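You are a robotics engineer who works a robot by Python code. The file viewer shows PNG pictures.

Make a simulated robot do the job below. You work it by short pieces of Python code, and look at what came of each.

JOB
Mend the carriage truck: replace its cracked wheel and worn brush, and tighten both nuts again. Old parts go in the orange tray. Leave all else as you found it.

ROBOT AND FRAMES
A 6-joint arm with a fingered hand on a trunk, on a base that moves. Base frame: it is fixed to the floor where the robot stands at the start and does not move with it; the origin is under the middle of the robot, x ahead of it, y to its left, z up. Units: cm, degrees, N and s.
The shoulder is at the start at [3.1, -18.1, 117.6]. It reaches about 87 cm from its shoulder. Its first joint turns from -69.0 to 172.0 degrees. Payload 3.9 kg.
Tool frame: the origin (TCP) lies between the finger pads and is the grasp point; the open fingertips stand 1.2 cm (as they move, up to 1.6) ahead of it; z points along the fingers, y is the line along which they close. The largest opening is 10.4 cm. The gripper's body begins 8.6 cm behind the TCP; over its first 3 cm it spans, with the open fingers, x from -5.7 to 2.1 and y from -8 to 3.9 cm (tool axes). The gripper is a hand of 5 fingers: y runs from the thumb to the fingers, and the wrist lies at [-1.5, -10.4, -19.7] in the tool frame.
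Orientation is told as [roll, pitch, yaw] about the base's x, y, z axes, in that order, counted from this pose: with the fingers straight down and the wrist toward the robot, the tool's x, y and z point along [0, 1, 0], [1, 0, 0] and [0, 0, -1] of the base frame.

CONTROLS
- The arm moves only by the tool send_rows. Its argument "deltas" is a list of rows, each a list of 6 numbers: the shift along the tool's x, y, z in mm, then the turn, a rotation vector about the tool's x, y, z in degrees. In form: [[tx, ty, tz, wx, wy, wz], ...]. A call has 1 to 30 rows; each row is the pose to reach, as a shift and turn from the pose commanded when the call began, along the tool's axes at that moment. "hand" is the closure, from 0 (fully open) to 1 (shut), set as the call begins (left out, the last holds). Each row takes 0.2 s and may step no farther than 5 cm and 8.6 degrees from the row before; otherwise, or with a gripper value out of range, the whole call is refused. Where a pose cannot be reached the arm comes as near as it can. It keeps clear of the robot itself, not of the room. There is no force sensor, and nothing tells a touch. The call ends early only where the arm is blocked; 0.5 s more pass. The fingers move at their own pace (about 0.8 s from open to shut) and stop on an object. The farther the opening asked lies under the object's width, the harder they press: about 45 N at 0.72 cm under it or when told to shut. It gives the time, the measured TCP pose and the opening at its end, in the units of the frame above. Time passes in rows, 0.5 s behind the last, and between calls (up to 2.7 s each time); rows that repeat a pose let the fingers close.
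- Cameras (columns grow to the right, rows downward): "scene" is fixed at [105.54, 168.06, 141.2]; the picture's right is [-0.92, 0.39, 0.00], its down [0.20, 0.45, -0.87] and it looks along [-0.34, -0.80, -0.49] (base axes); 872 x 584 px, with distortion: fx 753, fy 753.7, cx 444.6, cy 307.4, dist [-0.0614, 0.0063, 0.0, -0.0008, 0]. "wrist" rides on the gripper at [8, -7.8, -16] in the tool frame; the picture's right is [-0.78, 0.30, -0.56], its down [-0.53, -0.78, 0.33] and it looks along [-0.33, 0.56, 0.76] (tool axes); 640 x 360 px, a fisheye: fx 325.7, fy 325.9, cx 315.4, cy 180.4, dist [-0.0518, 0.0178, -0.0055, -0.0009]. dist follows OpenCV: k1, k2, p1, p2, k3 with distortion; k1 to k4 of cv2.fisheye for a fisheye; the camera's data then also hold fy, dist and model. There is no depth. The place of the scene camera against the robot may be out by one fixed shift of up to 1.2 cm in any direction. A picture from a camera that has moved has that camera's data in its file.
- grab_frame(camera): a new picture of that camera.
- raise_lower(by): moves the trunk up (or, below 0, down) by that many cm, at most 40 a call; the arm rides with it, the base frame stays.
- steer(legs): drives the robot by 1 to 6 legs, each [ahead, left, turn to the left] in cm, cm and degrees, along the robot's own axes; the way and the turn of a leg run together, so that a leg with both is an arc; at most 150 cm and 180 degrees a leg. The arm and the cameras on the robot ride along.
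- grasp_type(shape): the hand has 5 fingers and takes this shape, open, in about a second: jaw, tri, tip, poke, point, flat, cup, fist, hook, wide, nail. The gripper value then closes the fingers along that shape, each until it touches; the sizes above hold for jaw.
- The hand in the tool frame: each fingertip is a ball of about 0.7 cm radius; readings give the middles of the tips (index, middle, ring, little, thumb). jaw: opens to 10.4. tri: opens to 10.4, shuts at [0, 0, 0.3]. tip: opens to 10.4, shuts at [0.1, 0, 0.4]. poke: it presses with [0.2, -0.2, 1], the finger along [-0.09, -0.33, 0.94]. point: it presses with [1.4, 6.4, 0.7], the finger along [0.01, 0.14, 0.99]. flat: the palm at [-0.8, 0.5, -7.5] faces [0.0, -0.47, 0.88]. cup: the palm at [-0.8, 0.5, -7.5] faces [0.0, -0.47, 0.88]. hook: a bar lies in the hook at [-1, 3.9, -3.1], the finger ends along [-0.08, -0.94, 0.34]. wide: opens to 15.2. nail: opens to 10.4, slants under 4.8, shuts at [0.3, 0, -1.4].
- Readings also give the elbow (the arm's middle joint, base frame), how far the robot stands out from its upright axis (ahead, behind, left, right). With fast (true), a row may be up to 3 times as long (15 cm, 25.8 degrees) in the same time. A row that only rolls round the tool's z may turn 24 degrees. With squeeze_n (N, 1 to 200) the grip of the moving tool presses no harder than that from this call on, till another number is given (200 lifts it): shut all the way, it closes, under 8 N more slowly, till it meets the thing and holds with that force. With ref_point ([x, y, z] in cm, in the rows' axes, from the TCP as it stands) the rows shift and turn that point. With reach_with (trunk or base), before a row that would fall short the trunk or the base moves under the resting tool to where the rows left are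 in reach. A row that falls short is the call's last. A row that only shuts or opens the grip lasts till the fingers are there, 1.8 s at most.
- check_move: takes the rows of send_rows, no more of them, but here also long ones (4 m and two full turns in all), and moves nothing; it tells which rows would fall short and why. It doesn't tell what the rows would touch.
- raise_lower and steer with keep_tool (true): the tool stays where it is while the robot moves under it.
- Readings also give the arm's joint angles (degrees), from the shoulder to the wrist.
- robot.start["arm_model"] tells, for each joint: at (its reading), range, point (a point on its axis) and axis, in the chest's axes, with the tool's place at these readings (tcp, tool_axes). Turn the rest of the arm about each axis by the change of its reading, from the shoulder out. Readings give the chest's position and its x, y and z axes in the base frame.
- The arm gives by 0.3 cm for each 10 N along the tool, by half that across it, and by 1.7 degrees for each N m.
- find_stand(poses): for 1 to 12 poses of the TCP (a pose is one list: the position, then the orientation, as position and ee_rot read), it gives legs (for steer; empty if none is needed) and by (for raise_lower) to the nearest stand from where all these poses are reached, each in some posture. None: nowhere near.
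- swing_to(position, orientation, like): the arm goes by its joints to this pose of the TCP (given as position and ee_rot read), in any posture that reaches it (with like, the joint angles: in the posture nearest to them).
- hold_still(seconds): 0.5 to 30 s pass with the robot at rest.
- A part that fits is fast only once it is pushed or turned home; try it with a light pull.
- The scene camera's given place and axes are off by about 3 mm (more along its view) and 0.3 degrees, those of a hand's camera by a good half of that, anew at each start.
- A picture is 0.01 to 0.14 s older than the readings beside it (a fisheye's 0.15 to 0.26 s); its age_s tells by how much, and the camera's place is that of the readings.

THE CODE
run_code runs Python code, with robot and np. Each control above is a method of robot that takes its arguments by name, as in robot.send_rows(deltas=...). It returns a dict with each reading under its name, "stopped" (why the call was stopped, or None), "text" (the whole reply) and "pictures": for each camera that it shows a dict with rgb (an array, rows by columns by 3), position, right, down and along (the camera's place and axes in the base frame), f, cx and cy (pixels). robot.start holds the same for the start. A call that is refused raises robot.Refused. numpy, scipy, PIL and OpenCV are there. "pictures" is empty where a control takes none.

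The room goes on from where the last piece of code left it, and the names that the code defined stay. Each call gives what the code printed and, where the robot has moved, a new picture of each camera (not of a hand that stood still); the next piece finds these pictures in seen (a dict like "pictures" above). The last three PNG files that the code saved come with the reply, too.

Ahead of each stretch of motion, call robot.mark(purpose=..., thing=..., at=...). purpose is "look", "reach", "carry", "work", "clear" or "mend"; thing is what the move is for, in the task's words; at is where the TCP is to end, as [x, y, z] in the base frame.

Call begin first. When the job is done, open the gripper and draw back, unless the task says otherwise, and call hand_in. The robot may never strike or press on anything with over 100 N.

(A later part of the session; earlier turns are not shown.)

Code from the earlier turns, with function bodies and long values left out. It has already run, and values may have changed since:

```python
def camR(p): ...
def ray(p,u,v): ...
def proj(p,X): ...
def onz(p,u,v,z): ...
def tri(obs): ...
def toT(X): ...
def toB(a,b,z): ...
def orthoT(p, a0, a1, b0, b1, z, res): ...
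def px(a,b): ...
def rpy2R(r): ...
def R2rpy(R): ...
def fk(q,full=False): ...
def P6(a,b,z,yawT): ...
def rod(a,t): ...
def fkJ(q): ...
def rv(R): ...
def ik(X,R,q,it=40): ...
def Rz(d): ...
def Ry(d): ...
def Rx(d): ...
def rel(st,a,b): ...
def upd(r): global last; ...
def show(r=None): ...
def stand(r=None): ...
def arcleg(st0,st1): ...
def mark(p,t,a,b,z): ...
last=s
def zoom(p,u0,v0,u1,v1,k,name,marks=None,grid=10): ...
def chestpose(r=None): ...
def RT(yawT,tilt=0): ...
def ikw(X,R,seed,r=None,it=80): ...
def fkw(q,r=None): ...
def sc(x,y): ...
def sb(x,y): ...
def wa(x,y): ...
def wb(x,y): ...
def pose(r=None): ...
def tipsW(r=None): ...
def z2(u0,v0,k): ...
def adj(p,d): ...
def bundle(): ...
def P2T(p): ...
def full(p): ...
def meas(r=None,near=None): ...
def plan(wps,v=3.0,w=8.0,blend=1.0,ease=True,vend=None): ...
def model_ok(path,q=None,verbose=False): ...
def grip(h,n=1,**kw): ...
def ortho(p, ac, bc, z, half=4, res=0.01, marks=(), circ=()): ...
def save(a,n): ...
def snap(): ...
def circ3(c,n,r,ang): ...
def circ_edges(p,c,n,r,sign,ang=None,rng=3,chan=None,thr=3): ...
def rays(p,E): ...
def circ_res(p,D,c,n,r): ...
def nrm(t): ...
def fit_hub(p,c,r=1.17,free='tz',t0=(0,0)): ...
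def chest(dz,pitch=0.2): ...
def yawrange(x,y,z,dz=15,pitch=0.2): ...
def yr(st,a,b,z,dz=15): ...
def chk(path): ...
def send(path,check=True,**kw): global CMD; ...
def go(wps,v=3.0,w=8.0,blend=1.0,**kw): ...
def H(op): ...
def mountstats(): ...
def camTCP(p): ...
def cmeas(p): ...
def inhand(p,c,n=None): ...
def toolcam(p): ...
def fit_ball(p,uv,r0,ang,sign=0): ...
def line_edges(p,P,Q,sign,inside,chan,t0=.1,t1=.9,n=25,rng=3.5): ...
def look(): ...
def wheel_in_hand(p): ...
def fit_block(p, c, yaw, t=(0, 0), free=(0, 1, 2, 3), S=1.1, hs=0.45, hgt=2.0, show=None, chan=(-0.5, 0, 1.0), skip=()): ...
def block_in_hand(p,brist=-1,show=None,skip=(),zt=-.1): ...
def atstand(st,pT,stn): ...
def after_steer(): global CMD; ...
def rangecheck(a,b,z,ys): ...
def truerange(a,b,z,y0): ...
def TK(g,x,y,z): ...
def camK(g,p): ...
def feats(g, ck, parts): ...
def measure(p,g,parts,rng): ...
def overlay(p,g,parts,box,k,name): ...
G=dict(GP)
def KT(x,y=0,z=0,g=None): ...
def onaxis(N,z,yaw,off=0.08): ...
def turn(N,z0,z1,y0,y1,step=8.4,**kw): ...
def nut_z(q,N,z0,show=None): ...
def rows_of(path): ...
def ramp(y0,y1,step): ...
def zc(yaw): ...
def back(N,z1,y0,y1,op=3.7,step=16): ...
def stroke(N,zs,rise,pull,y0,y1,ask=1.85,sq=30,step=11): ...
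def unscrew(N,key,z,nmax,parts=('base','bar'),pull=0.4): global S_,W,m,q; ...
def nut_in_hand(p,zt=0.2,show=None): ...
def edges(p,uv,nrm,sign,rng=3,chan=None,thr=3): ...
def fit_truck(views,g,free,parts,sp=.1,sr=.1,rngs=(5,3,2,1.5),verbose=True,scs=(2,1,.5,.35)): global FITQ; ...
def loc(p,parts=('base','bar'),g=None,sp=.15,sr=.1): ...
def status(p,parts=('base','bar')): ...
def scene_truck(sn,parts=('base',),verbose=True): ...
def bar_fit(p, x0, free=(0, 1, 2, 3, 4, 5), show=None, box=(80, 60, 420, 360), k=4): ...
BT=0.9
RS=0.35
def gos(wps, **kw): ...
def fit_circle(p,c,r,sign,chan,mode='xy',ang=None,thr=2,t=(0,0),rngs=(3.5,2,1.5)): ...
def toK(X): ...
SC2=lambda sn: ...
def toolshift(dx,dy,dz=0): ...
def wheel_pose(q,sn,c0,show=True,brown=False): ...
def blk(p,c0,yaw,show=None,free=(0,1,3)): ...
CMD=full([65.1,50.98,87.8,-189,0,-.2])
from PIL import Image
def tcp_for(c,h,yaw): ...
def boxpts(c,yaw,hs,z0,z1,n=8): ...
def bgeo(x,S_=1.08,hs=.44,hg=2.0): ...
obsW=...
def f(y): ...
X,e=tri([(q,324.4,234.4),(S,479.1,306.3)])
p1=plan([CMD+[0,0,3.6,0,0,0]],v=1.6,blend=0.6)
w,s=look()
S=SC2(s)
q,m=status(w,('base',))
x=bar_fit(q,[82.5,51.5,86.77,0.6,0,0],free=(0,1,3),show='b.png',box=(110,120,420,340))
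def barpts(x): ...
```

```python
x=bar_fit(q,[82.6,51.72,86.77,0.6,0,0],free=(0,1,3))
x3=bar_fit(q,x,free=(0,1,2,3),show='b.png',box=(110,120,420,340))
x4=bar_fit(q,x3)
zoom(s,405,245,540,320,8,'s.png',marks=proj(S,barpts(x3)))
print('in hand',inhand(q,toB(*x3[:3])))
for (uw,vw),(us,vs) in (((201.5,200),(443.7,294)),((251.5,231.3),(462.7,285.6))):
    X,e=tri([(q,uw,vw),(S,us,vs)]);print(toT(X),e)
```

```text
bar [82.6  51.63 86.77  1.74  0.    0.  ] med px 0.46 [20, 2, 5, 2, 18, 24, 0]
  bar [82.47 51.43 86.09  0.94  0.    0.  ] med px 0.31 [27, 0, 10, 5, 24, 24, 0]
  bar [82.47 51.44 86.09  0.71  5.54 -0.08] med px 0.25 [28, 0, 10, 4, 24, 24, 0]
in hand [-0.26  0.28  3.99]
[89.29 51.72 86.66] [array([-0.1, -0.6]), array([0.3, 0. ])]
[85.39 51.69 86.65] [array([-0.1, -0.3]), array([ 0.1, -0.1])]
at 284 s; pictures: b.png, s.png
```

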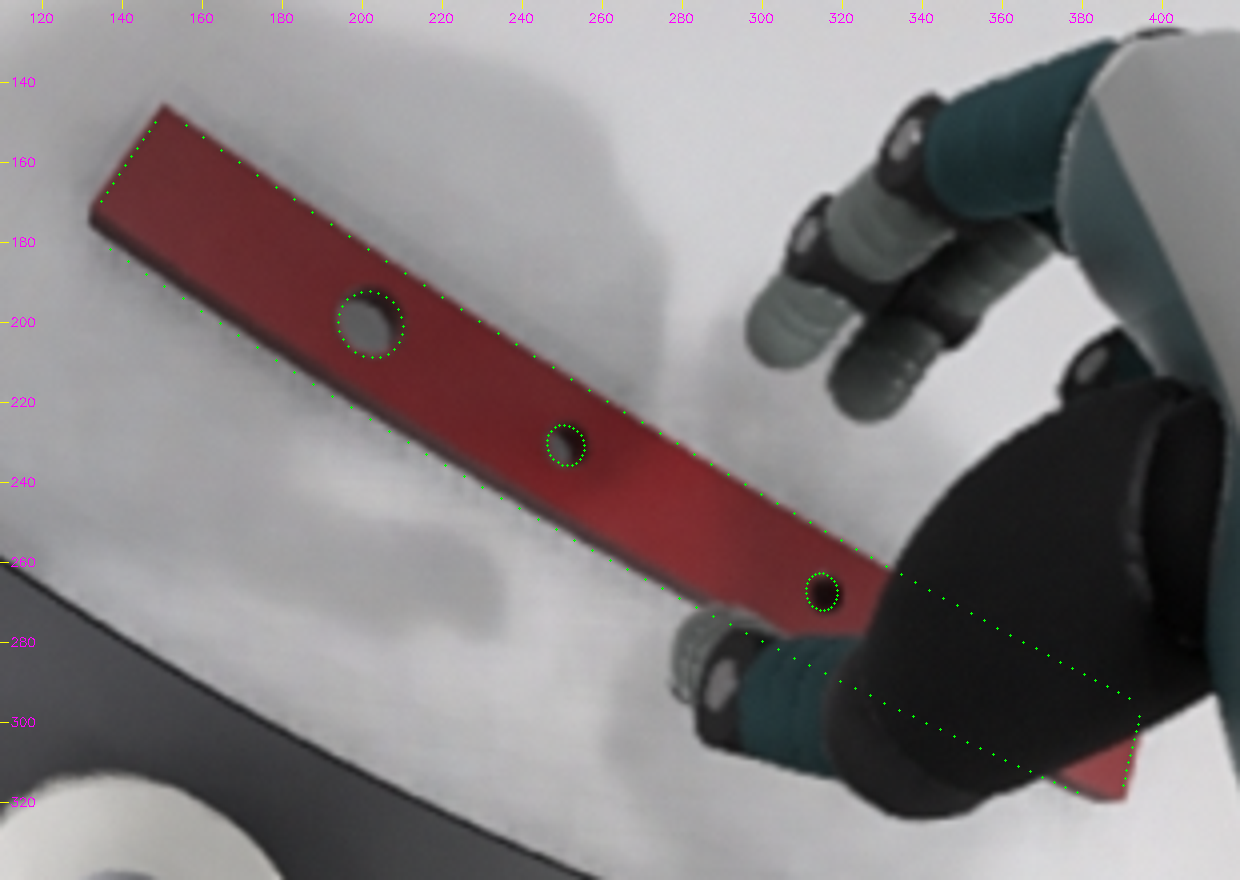

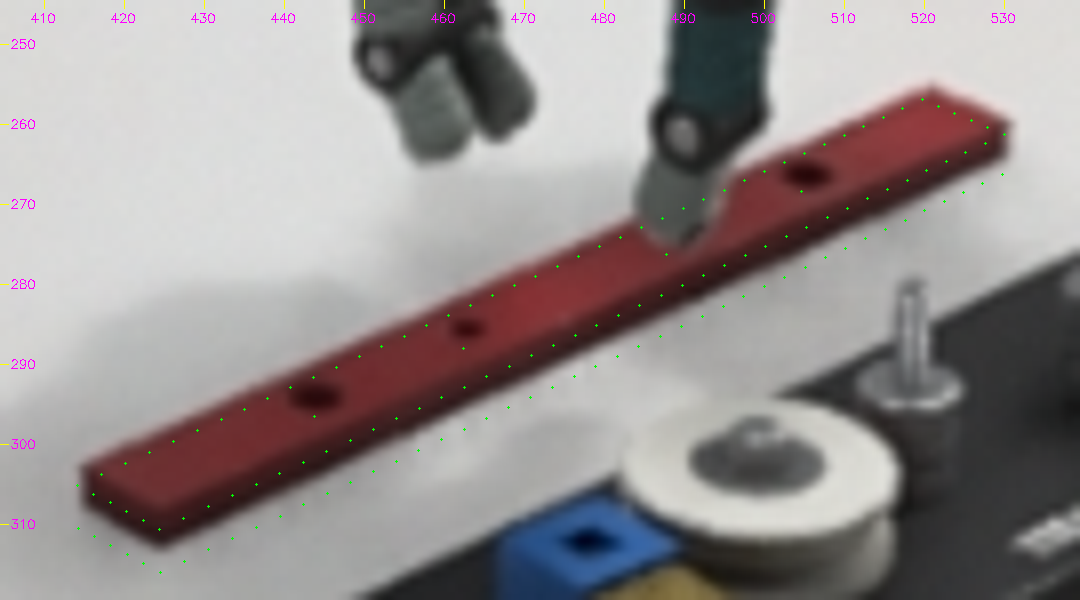

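```python
for cam in (q,w):
  for z in (86.65,86.3):
    print(z,[toT(onz(cam,u,v,z)).round(2).tolist() for u,v in ((201.8,200.2),(251.3,231.2),(315.6,267.8),(150.3,145.7),(132,171.5),(391,319))])
print([toT(onz(S,u,v,86.65)).round(2).tolist() for u,v in ((443.7,294),(462.7,285.6),(505.3,266.3),(415,302.7),(424.3,307.8),(530.6,259.7),(521,255.3))])
# thickness from the near corner
P=onz(S,424.3,307.8,86.65)
for h in (.6,.7,.8,.9): print(h,proj(S,P-[0,0,h]))
zoom(s,405,290,445,320,24,'s.png')
zoom(s,480,255,570,320,12,'s2.png',marks=proj(S,np.array([TK(G,xx,0,z) for xx in (6.7,2.8,-2.8,-6.7) for z in (89.3,90,91.3)])))
```

```text
86.65 [[89.25, 51.76, 86.65], [85.39, 51.71, 86.65], [79.93, 51.61, 86.65], [94.06, 50.69, 86.65], [94.04, 52.86, 86.65], [71.24, 52.51, 86.65]]
86.3 [[89.22, 51.62, 86.3], [85.3, 51.57, 86.3], [79.73, 51.47, 86.3], [94.12, 50.53, 86.3], [94.1, 52.74, 86.3], [70.88, 52.38, 86.3]]
86.65 [[89.01, 51.96, 86.65], [85.17, 51.92, 86.65], [79.72, 51.83, 86.65], [93.81, 50.9, 86.65], [93.8, 53.06, 86.65], [71.05, 52.73, 86.65]]
86.3 [[88.98, 51.82, 86.3], [85.07, 51.78, 86.3], [79.52, 51.69, 86.3], [93.87, 50.74, 86.3], [93.85, 52.94, 86.3], [70.7, 52.6, 86.3]]
[[89.3, 51.67, 86.65], [85.4, 51.68, 86.65], [75.93, 51.59, 86.65], [94.14, 50.77, 86.65], [94.13, 52.81, 86.65], [71.19, 52.74, 86.65], [71.13, 50.58, 86.65]]
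0.6 [[424.35 311.35]]
0.7 [[424.36 311.95]]
0.8 [[424.37 312.55]]
0.9 [[424.38 313.15]]
Traceback (most recent call last):
  File "code100", line 9, in <module>
    zoom(s,480,255,570,320,12,'s2.png',marks=proj(S,np.array([TK(G,xx,0,z) for xx in (6.7,2.8,-2.8,-6.7) for z in (89.3,90,91.3)])))
                                             ~~~~^^^^^^^^^^^^^^^^^^^^^^^^^^^^^^^^^^^^^^^^^^^^^^^^^^^^^^^^^^^^^^^^^^^^^^^^^^^^^^^^^^
  File "code2", line 28, in proj
    x0=c[:,0]/c[:,2]; y0=c[:,1]/c[:,2]; r2=x0**2+y0**2; g=1+k[0]*r2+k[1]*r2**2+k[4]*r2**3
              ~^^^^^
IndexError: index 2 is out of bounds for axis 1 with size 1
at 284 s; pictures: s.png
```

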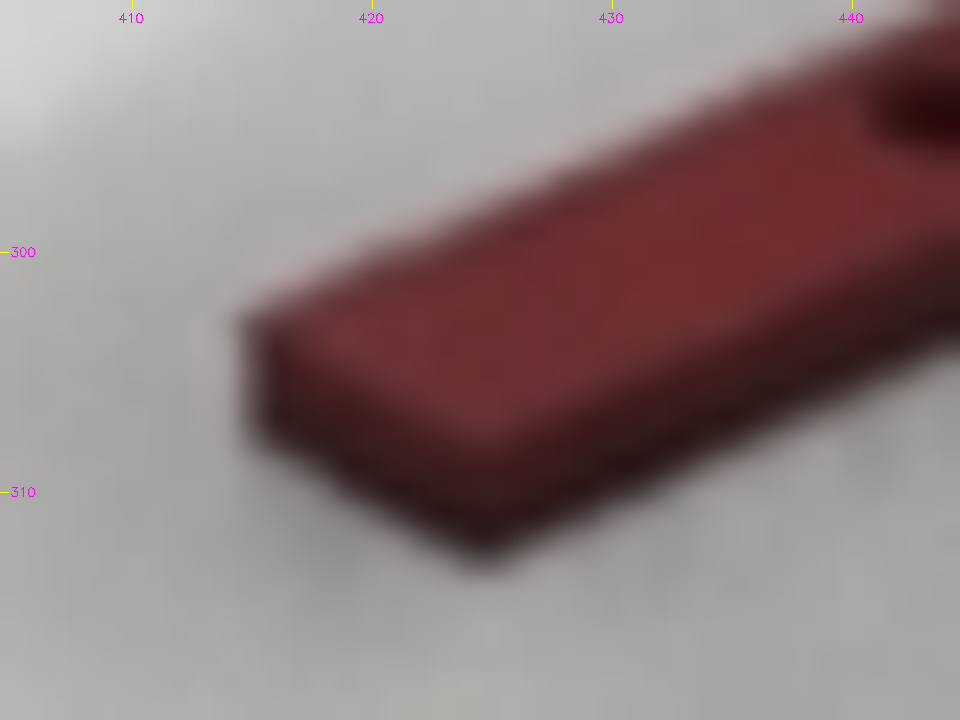

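```python
w,s=look();S=SC2(s)
X,R=camTCP(q)
pts=[]
for i in (0,1,4):
    c=X+R@np.array(last['fingertips'][i]);
    for a in np.radians(np.arange(0,360,15)): pts.append(c+.7*(np.cos(a)*np.array(S['right'])+np.sin(a)*np.array(S['down'])))
    pts.append(c)
zoom(s,440,235,510,285,16,'s.png',marks=proj(S,np.array(pts)))
pts=[]
for i in (0,1,4):
    c=X+R@np.array(last['fingertips'][i]);
    for a in np.radians(np.arange(0,360,15)): pts.append(c+.7*(np.cos(a)*np.array(q['right'])+np.sin(a)*np.array(q['down'])))
    pts.append(c)
zoom(w,265,165,365,315,6,'w.png',marks=proj(q,np.array(pts)))
print(cmeas(w),meas())
```

```text
[ 82.51  51.89  90.02 -89.06   0.33   0.27] [ 82.55  51.61  90.05 -88.9    0.2    0.2 ]
at 284 s; pictures: s.png, w.png
```

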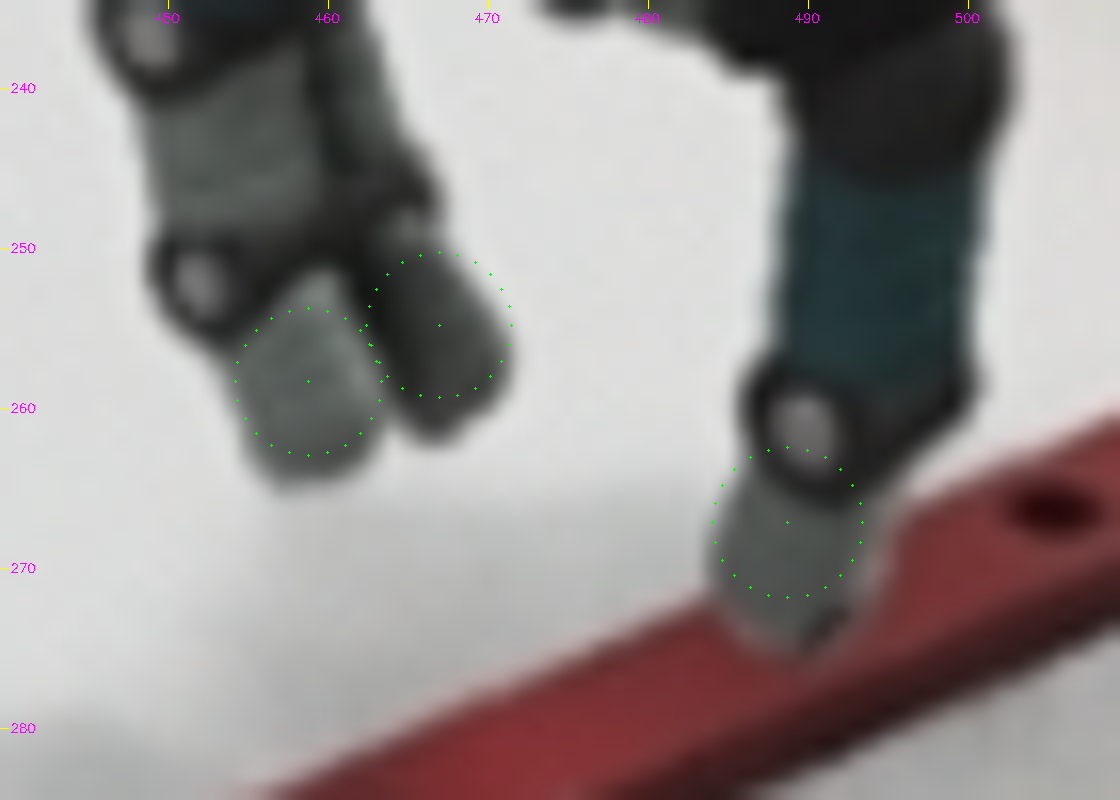

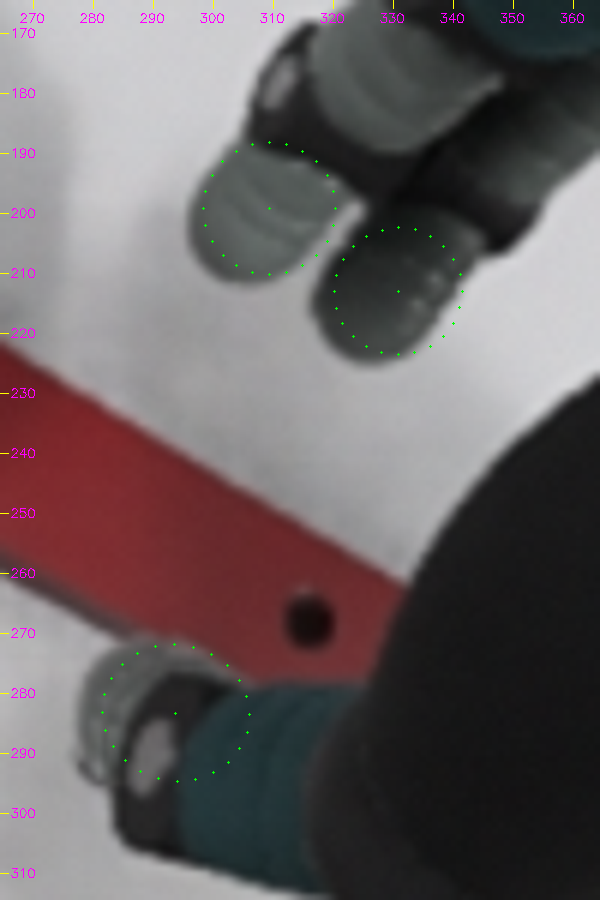

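```python
mark('reach','top bar',82.5,51.55,87.45)
r=gos([[82.42,51.47,88.6,-89.7,0,-0.2],[82.42,51.47,87.75,-89.7,0,-0.2]],v=[0.8,0.35],blend=0.5)
w,s=look();S=SC2(s)
q,m=status(w,('base',))
print(cmeas(w))
zoom(s,440,255,510,305,16,'s.png')
zoom(w,150,120,420,340,4,'w.png',marks=proj(q,barpts([82.62,51.65,86.65,.5,0,0])))
```

```text
t 285.8 cmd [ 82.42  51.47  87.75 -89.7 ] err [ 0.03  0.01 -0.26  0.2   0.1   0.4 ] open 3.92 tips [[0.92, 2.71, 0.37], [-0.88, 2.74, 0.39], [0.03, -2.75, 0.23]]
  view shift [ 0.05 -0.11  0.02 -0.01 -0.01  0.04] true TCP [ 82.52  51.53  87.53 -89.46   0.29   0.21] true-CMD [ 0.1   0.06 -0.22  0.24  0.29  0.41] (0.01, 38)
[ 82.46  51.66  87.51 -89.5    0.3    0.21]
at 286 s; pictures: scene, wrist, s.png, w.png
```

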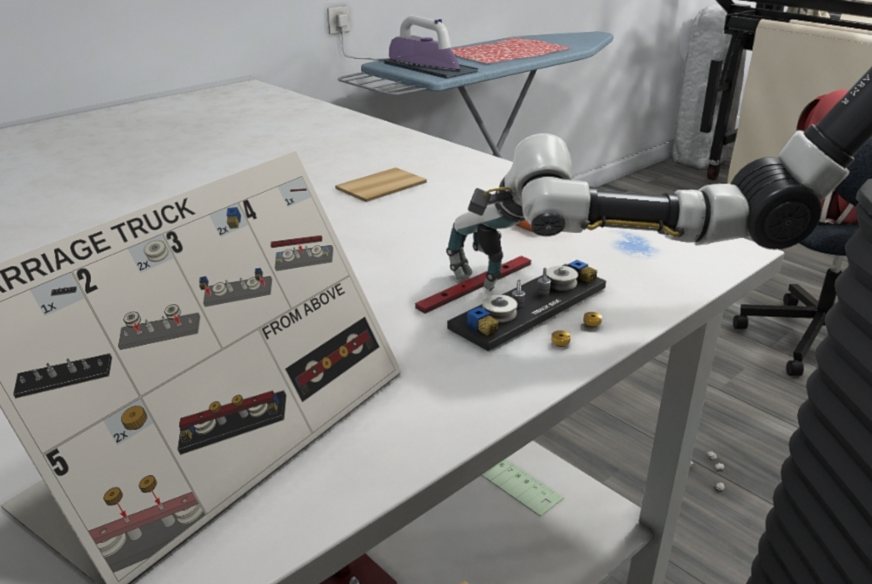

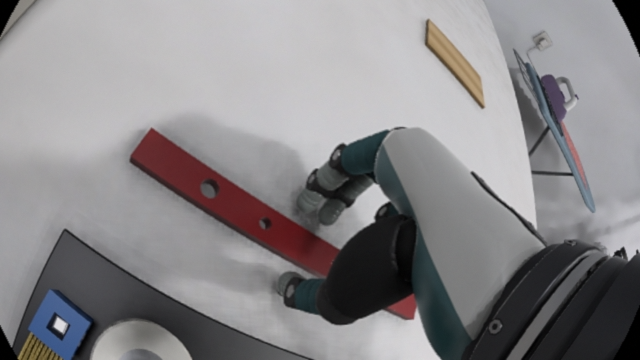

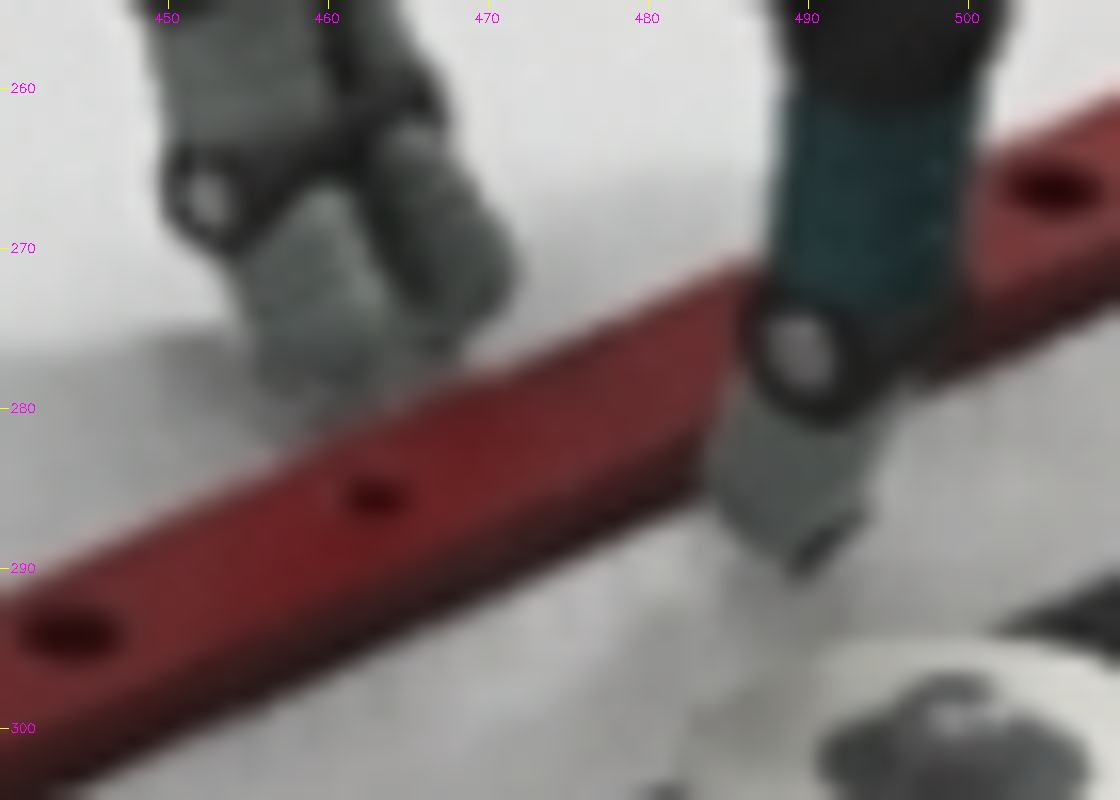

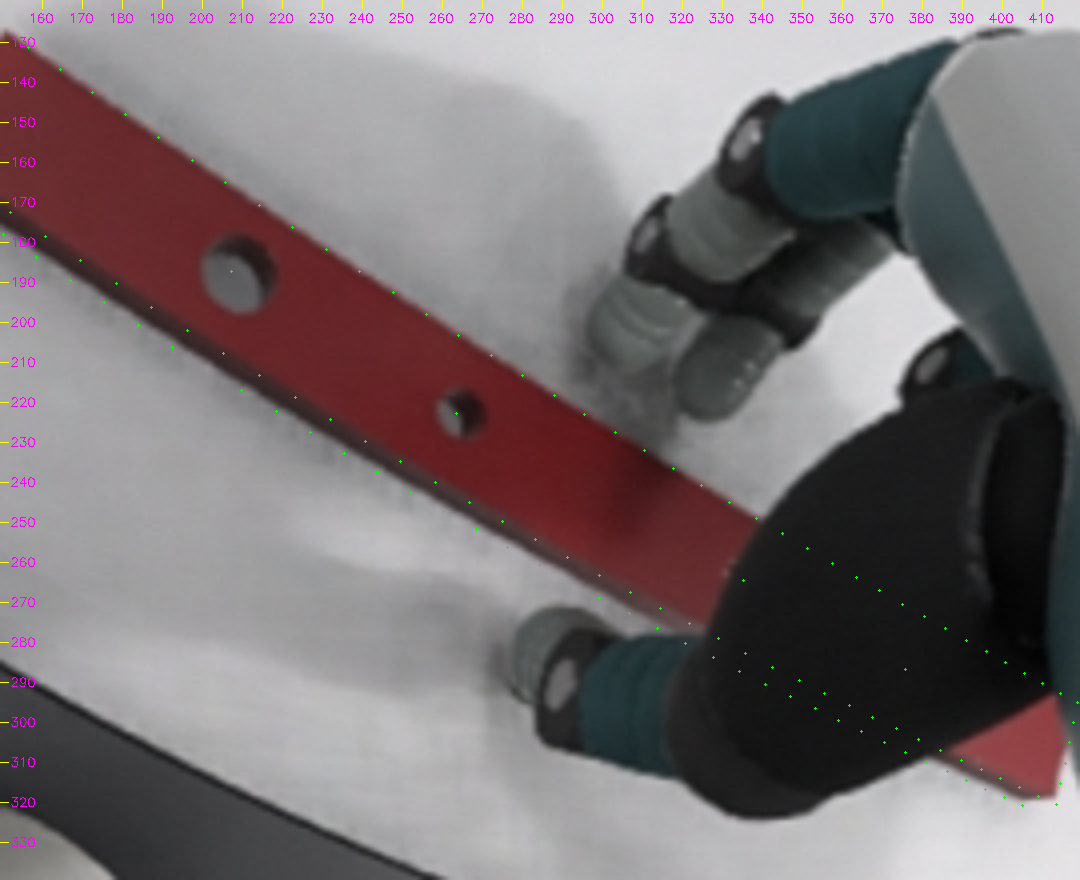

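```python
r=send([CMD+[0.02,0.06,-0.1,0,0,0]]*4,hand=H(1.7),squeeze_n=25)
w,s=look();S=SC2(s)
q,m=status(w,('base',))
zoom(s,440,255,510,305,16,'s.png')
zoom(w,150,120,420,340,4,'w.png',marks=proj(q,barpts([82.62,51.65,86.65,.5,0,0])))
```

```text
t 287.2 cmd [ 82.44  51.53  87.65 -89.7 ] err [ 0.13 -0.06  0.03  0.2  -0.    0.3 ] open 1.69 tips [[0.78, 1.15, 0.2], [-0.88, 1.37, 0.21], [0.08, -0.97, 0.09]]
  view shift [ 0.07 -0.01  0.02  0.   -0.    0.08] true TCP [ 82.57  51.64  87.83 -89.52  -0.06  -0.02] true-CMD [ 0.13  0.11  0.18  0.18 -0.06  0.18] (0.09, 39)
at 287 s; pictures: scene, wrist, s.png, w.png
```

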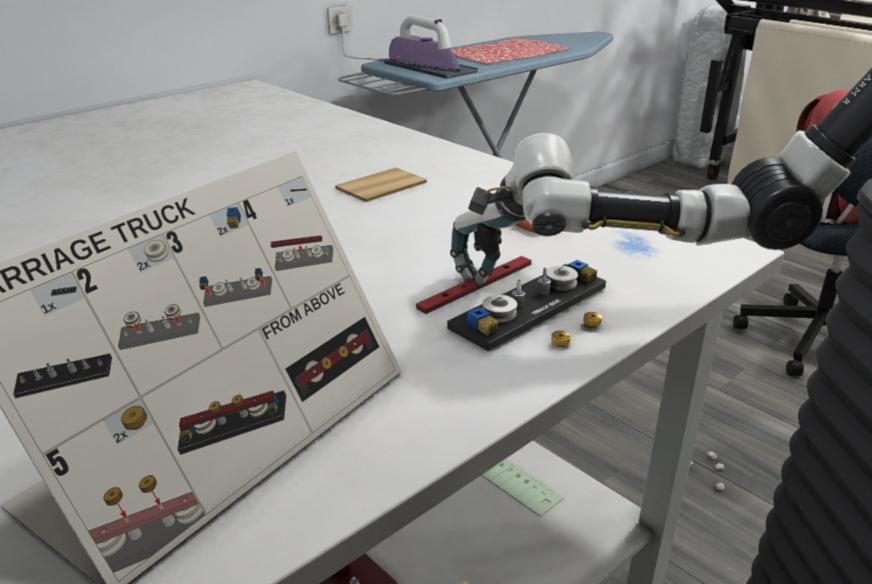

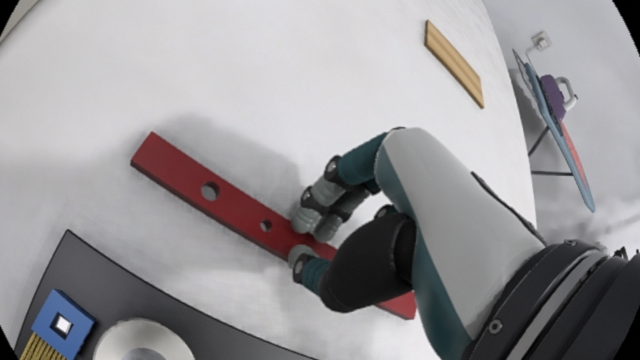

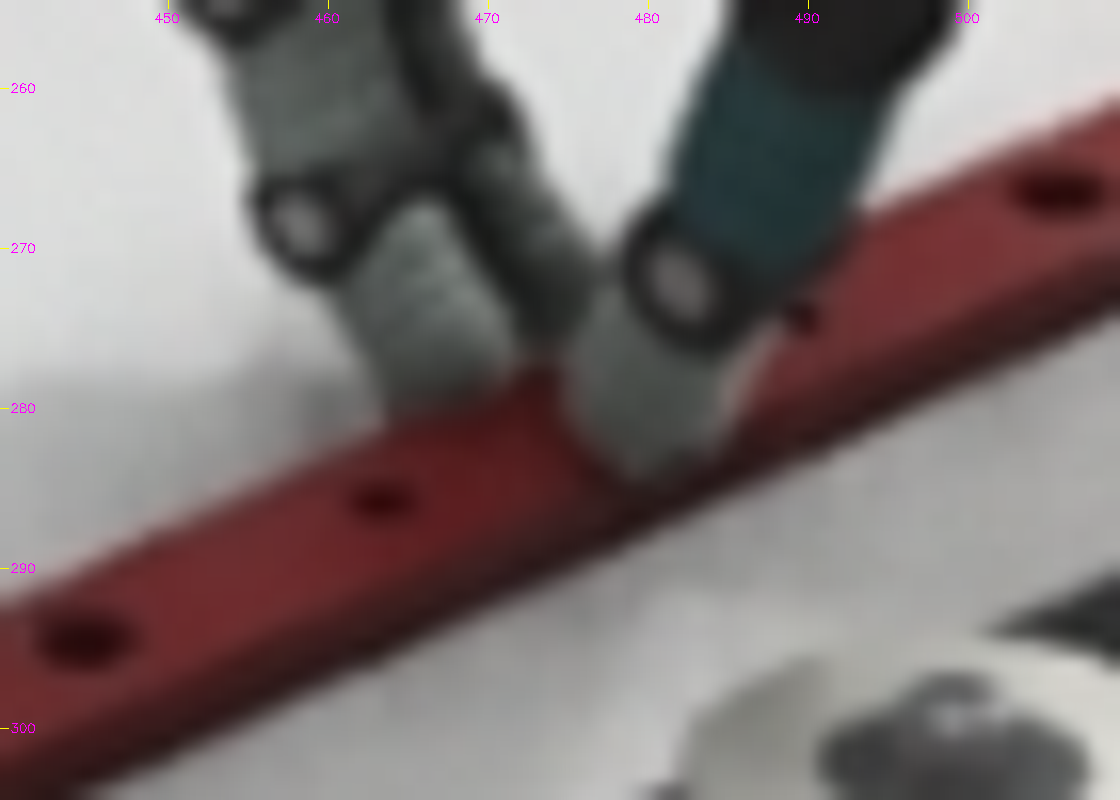

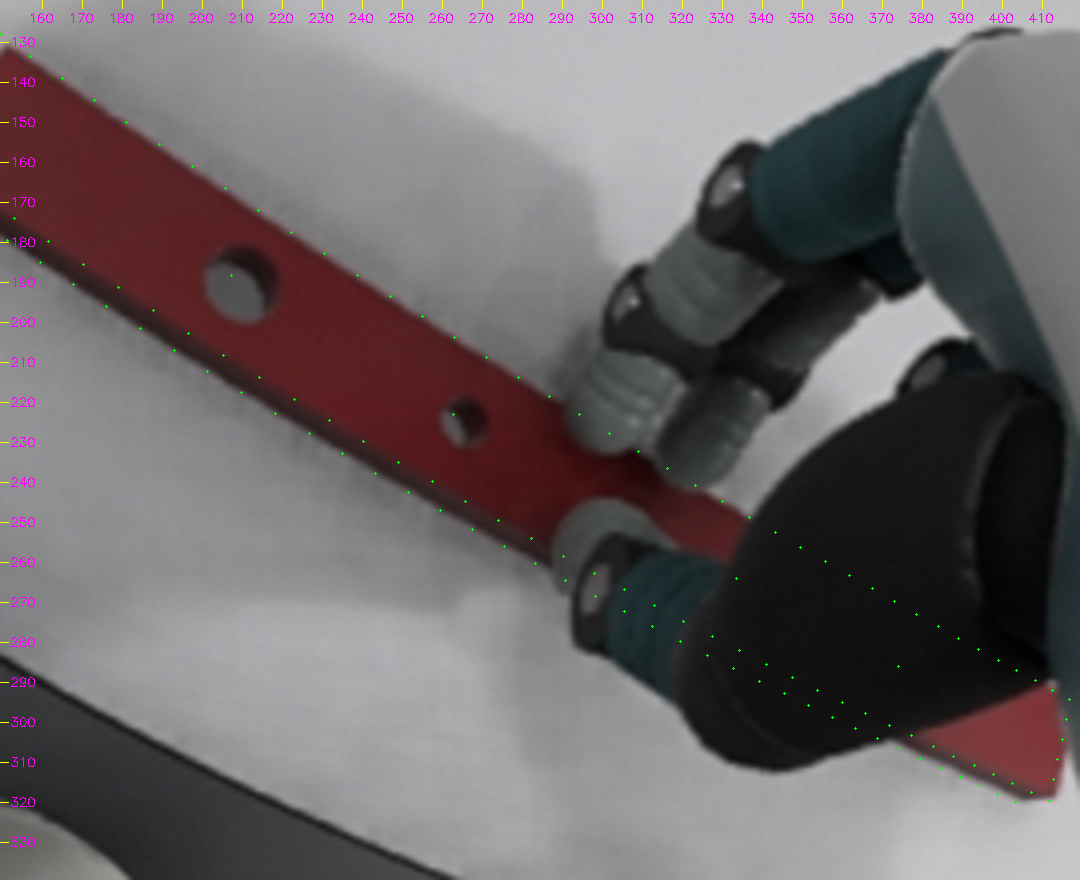

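```python
mark('mend','top bar',82.5,51.6,90.2)
r=send(plan([[82.46,51.55,90.4,-89.7,0,-0.2]],v=1.2,blend=0.5),hand=H(3.9))
r=upd(robot.grasp_type(shape='nail'));print(r['text'][:600])
r=gos([[82.46,51.55,89.2,-89.7,0,-0.2]],v=0.4,blend=0.5,hand=H(3.2),squeeze_n=20)
print(last['fingertips'])
w,s=look();S=SC2(s)
q,m=status(w,('base',))
zoom(s,440,240,520,305,14,'s.png')
zoom(w,150,120,420,340,4,'w.png',marks=proj(q,barpts([82.55,51.7,86.65,.8,0,0])))
```

```text
t 288.4 cmd [ 82.46  51.55  90.4  -89.7 ] err [-0.03  0.02 -0.15  0.4   0.1   0.3 ] open 3.7 tips [[0.81, 2.64, 0.39], [-0.92, 2.62, 0.45], [0.02, -2.65, 0.33]]
time_s: 289.3
position: [60.5, 76.12, 90.25]
ee_rot: [-0.1, 0.1, -69.8]
opening: 9.9
shape: nail
fingertips: [[0.29, 5.83, 0.21], [-0.89, -0.37, -4.55], [-2.53, -0.73, -5.53], [-3.74, -0.75, -6.16], [0.13, -5.86, 0.12]]
joint angles: [24.3, 10.2, 0.0, 76.7, -19.5, -77.5, 51.6]
elbow: [29.37, 100.74, 104.05]
trunk travel left (down, up): [-43.0, 2.7]
robot x, y, heading: [19.68, 128.96, -16.4]
stands out: [58.7, 29.2, 28.4, 44.7]
chest position: [16.7, 129.12, 132.77]
chest axes: [[0.96, -0.2799, -0.0036], [0.2799, 0.96, 0.0025], [0.0027, -0.0034, 1.0]]
t 291.1 cmd [ 82.46  51.55  89.2  -89.7 ] err [-0.    0.12 -0.28  0.4   0.1   0.3 ] open 3.25 tips [[0.23, 2.15, -1.38], [-0.93, -0.24, -4.63], [0.23, -2.33, -1.59]]
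[[0.23, 2.15, -1.38], [-0.93, -0.24, -4.63], [-2.51, -0.71, -5.5], [-3.61, -0.73, -6.18], [0.23, -2.33, -1.59]]
  view shift [ 0.   -0.11  0.01 -0.01 -0.    0.02] true TCP [ 82.53  51.64  89.   -89.49   0.1    0.14] true-CMD [ 0.07  0.09 -0.2   0.21  0.1   0.34] (0.01, 42)
at 291 s; pictures: scene, wrist, s.png, w.png
```

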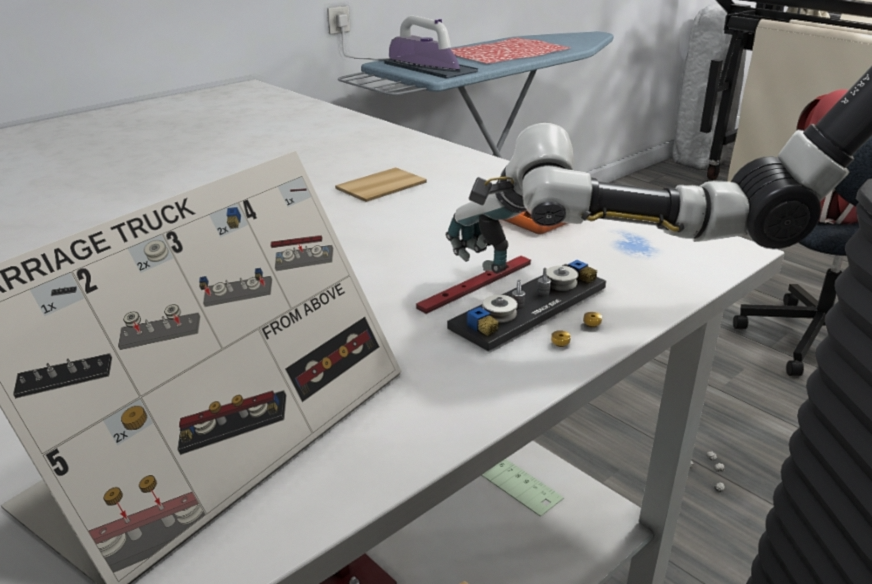

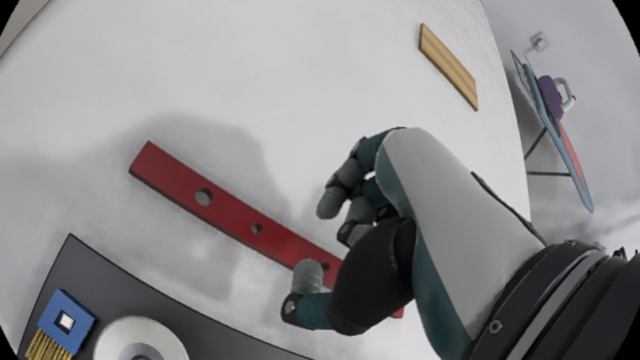

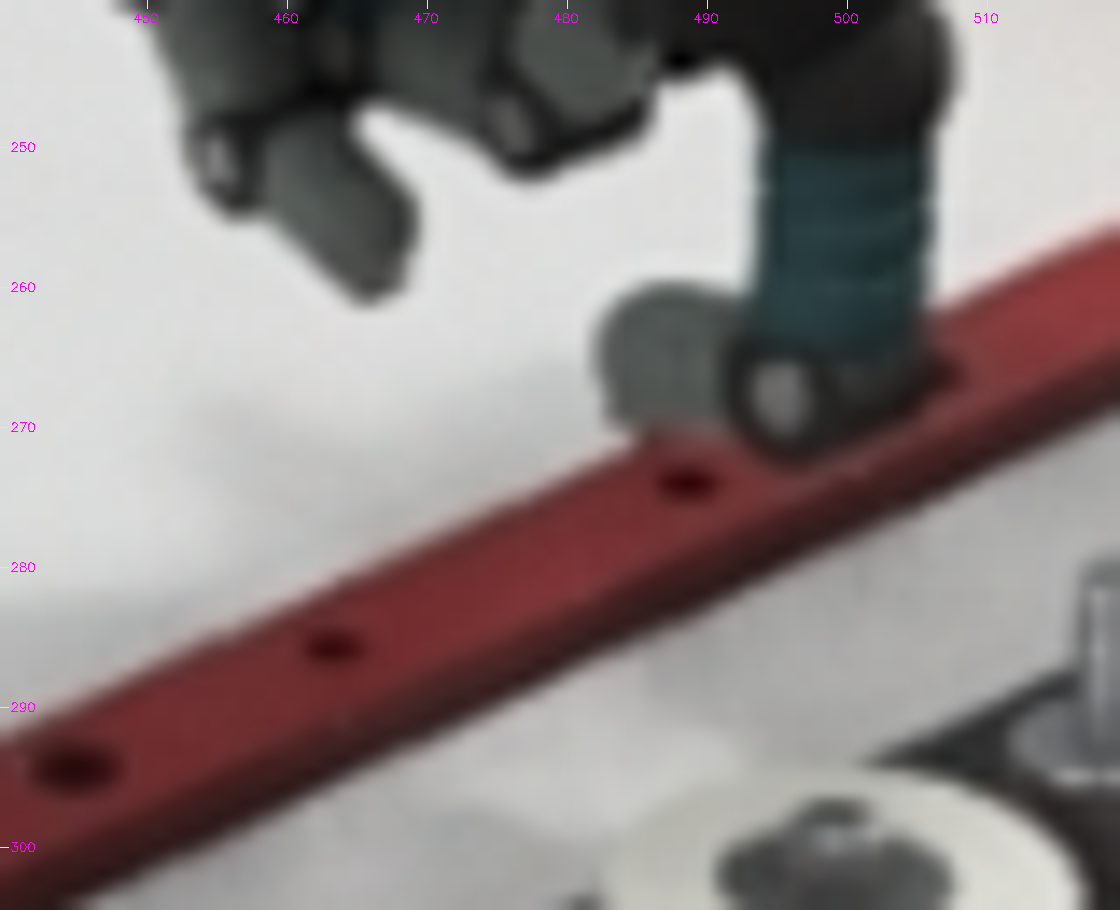

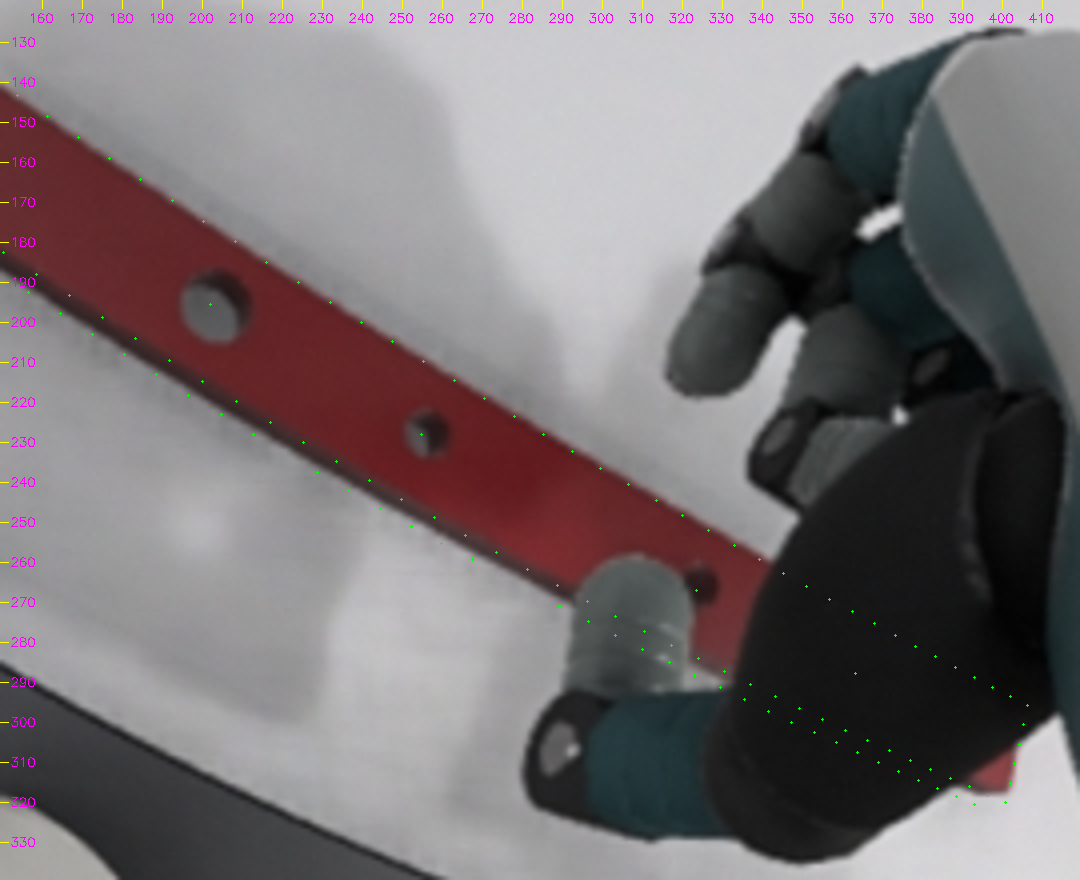

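```python
X,R=camTCP(q)
def onb(p,u,v,a):
    o,d=ray(p,u,v);o=toT(o);d=toT(o*0+d)-toT(np.zeros(3));return o+d*(a-o[0])/d[0]
for nm,uv in (('index nail',(465.8,261.3)),('index pad',(469.3,255.5)),('thumb joint',(496,272.7)),('thumb nail',(484.5,270.7)),('thumb pad',(482,265))):
    P=onb(S,*uv,82.76);print(nm,P,inhand(q,toB(*P)))
pts=[]
for i in (0,4):
    c=X+R@np.array(last['fingertips'][i]);
    for a in np.radians(np.arange(0,360,15)): pts.append(c+.7*(np.cos(a)*np.array(S['right'])+np.sin(a)*np.array(S['down'])))
    pts.append(c)
zoom(s,440,225,530,290,12,'s.png',marks=proj(S,np.array(pts)))
x=bar_fit(q,[82.47,51.7,86.65,0.8,0,0],free=(0,1,3))
print([toT(onz(S,u,v,86.65)).round(2).tolist() for u,v in ((444.7,294.4),(463.1,285.8),(488.6,274))])
```

```text
index nail [82.76 49.58 89.09] [ 0.21  2.06 -0.1 ]
index pad [82.76 50.32 90.35] [ 0.22  1.31 -1.35]
thumb joint [82.76 56.   89.55] [ 0.27 -4.36 -0.54]
thumb nail [82.76 53.62 88.99] [ 0.25 -1.99  0.02]
thumb pad [82.76 53.07 89.74] [ 0.24 -1.43 -0.74]
  bar [82.44 51.58 86.65  2.02  0.    0.  ] med px 0.46 [24, 0, 7, 3, 24, 24, 0]
[[89.27, 51.86, 86.65], [85.4, 51.77, 86.65], [79.79, 51.66, 86.65]]
at 291 s; pictures: s.png
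```

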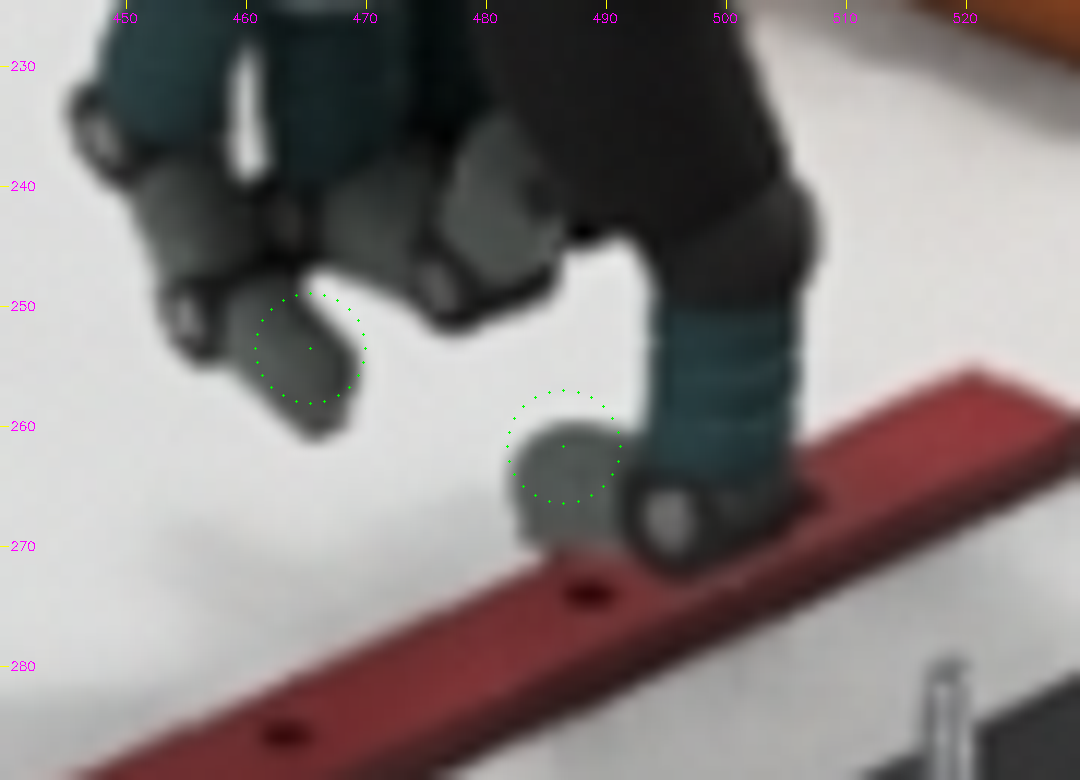

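```python
mark('reach','top bar',82.3,51.6,85.6)
r=gos([[82.22,51.52,86.8,-89.1,0,-0.2],[82.22,51.52,85.8,-89.1,0,-0.2]],v=[0.9,0.35],blend=0.5)
print(last['fingertips'])
w,s=look();S=SC2(s)
q,m=status(w,('base',))
zoom(s,440,245,530,310,12,'s.png')
zoom(w,200,120,440,340,4,'w.png')
```

```text
t 293.1 cmd [ 82.22  51.52  85.8  -89.1 ] err [-0.01 -0.03 -0.33  0.2   0.3   0.31] open 3.31 tips [[0.19, 2.34, -1.35], [-0.83, -0.47, -4.67], [0.23, -2.33, -1.59]]
[[0.19, 2.34, -1.35], [-0.83, -0.47, -4.67], [-2.51, -0.71, -5.5], [-3.65, -0.77, -6.05], [0.23, -2.33, -1.59]]
  view shift [ 0.13 -0.04  0.04  0.   -0.02 -0.02] true TCP [ 82.32  51.57  85.53 -88.92   0.24   0.21] true-CMD [ 0.1   0.05 -0.27  0.18  0.24  0.41] (0.01, 35)
at 293 s; pictures: scene, wrist, s.png, w.png
```

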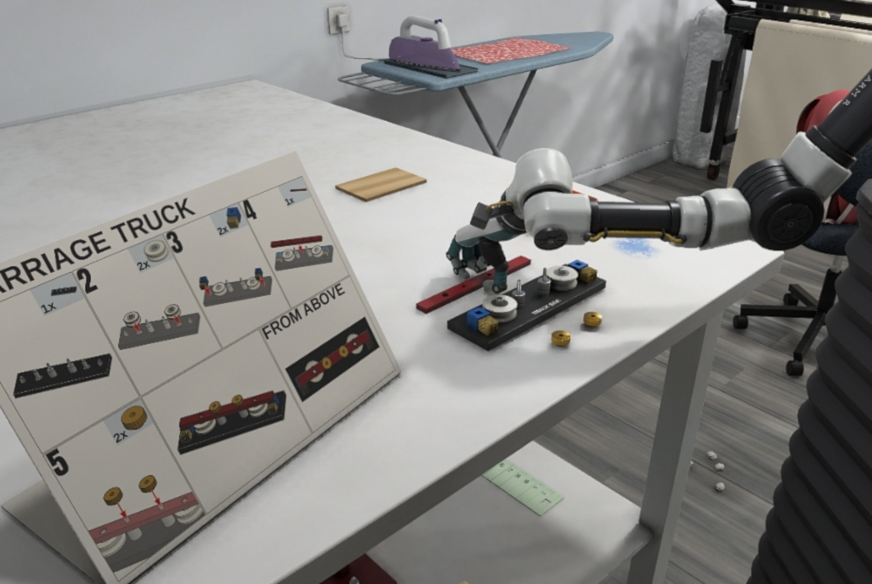

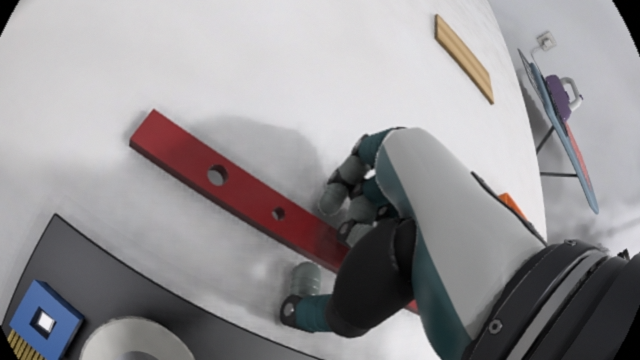

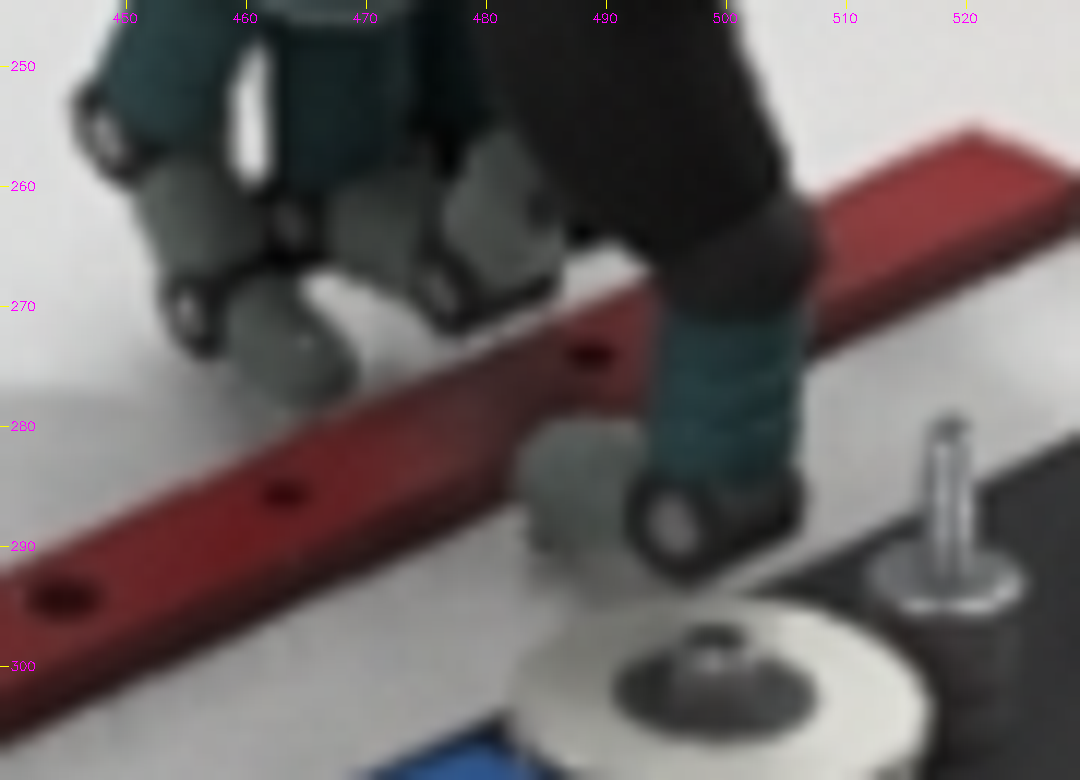

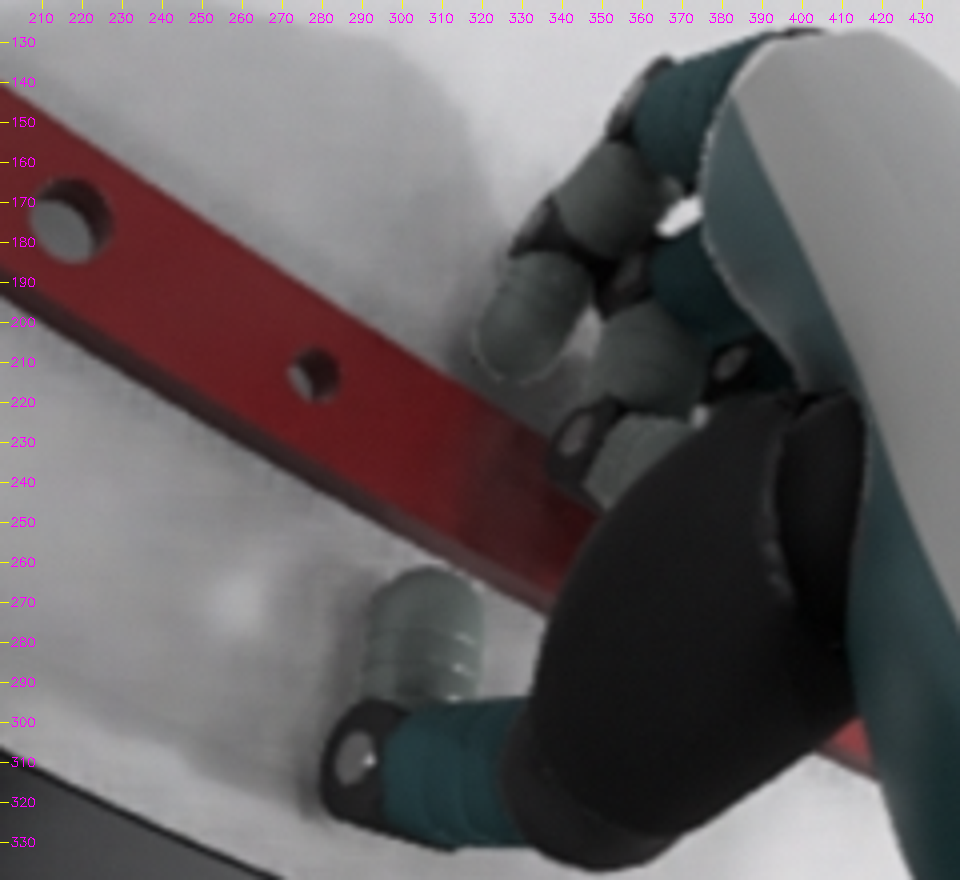

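```python
r=grip(H(1.4),n=4,squeeze_n=15)
print(last['fingertips'])
w,s=look();S=SC2(s)
q,m=status(w,('base',))
zoom(s,440,245,530,310,12,'s.png')
zoom(w,200,120,440,340,4,'w.png')
```

```text
t 295.0 cmd [ 82.22  51.52  85.8  -89.1 ] err [-0.04 -0.04 -0.32  0.2   0.3   0.31] open 1.64 tips [[0.34, 1.53, -1.27], [-0.81, -0.32, -5.55], [0.28, -1.69, -1.47]]
[[0.34, 1.53, -1.27], [-0.81, -0.32, -5.55], [-2.45, -0.7, -6.39], [-3.62, -0.68, -6.79], [0.28, -1.69, -1.47]]
  view shift [ 0.04 -0.02  0.01 -0.   -0.    0.04] true TCP [ 82.28  51.63  85.65 -88.92   0.17   0.14] true-CMD [ 0.06  0.11 -0.15  0.18  0.17  0.34] (0.01, 35)
at 295 s; pictures: scene, wrist, s.png, w.png
```

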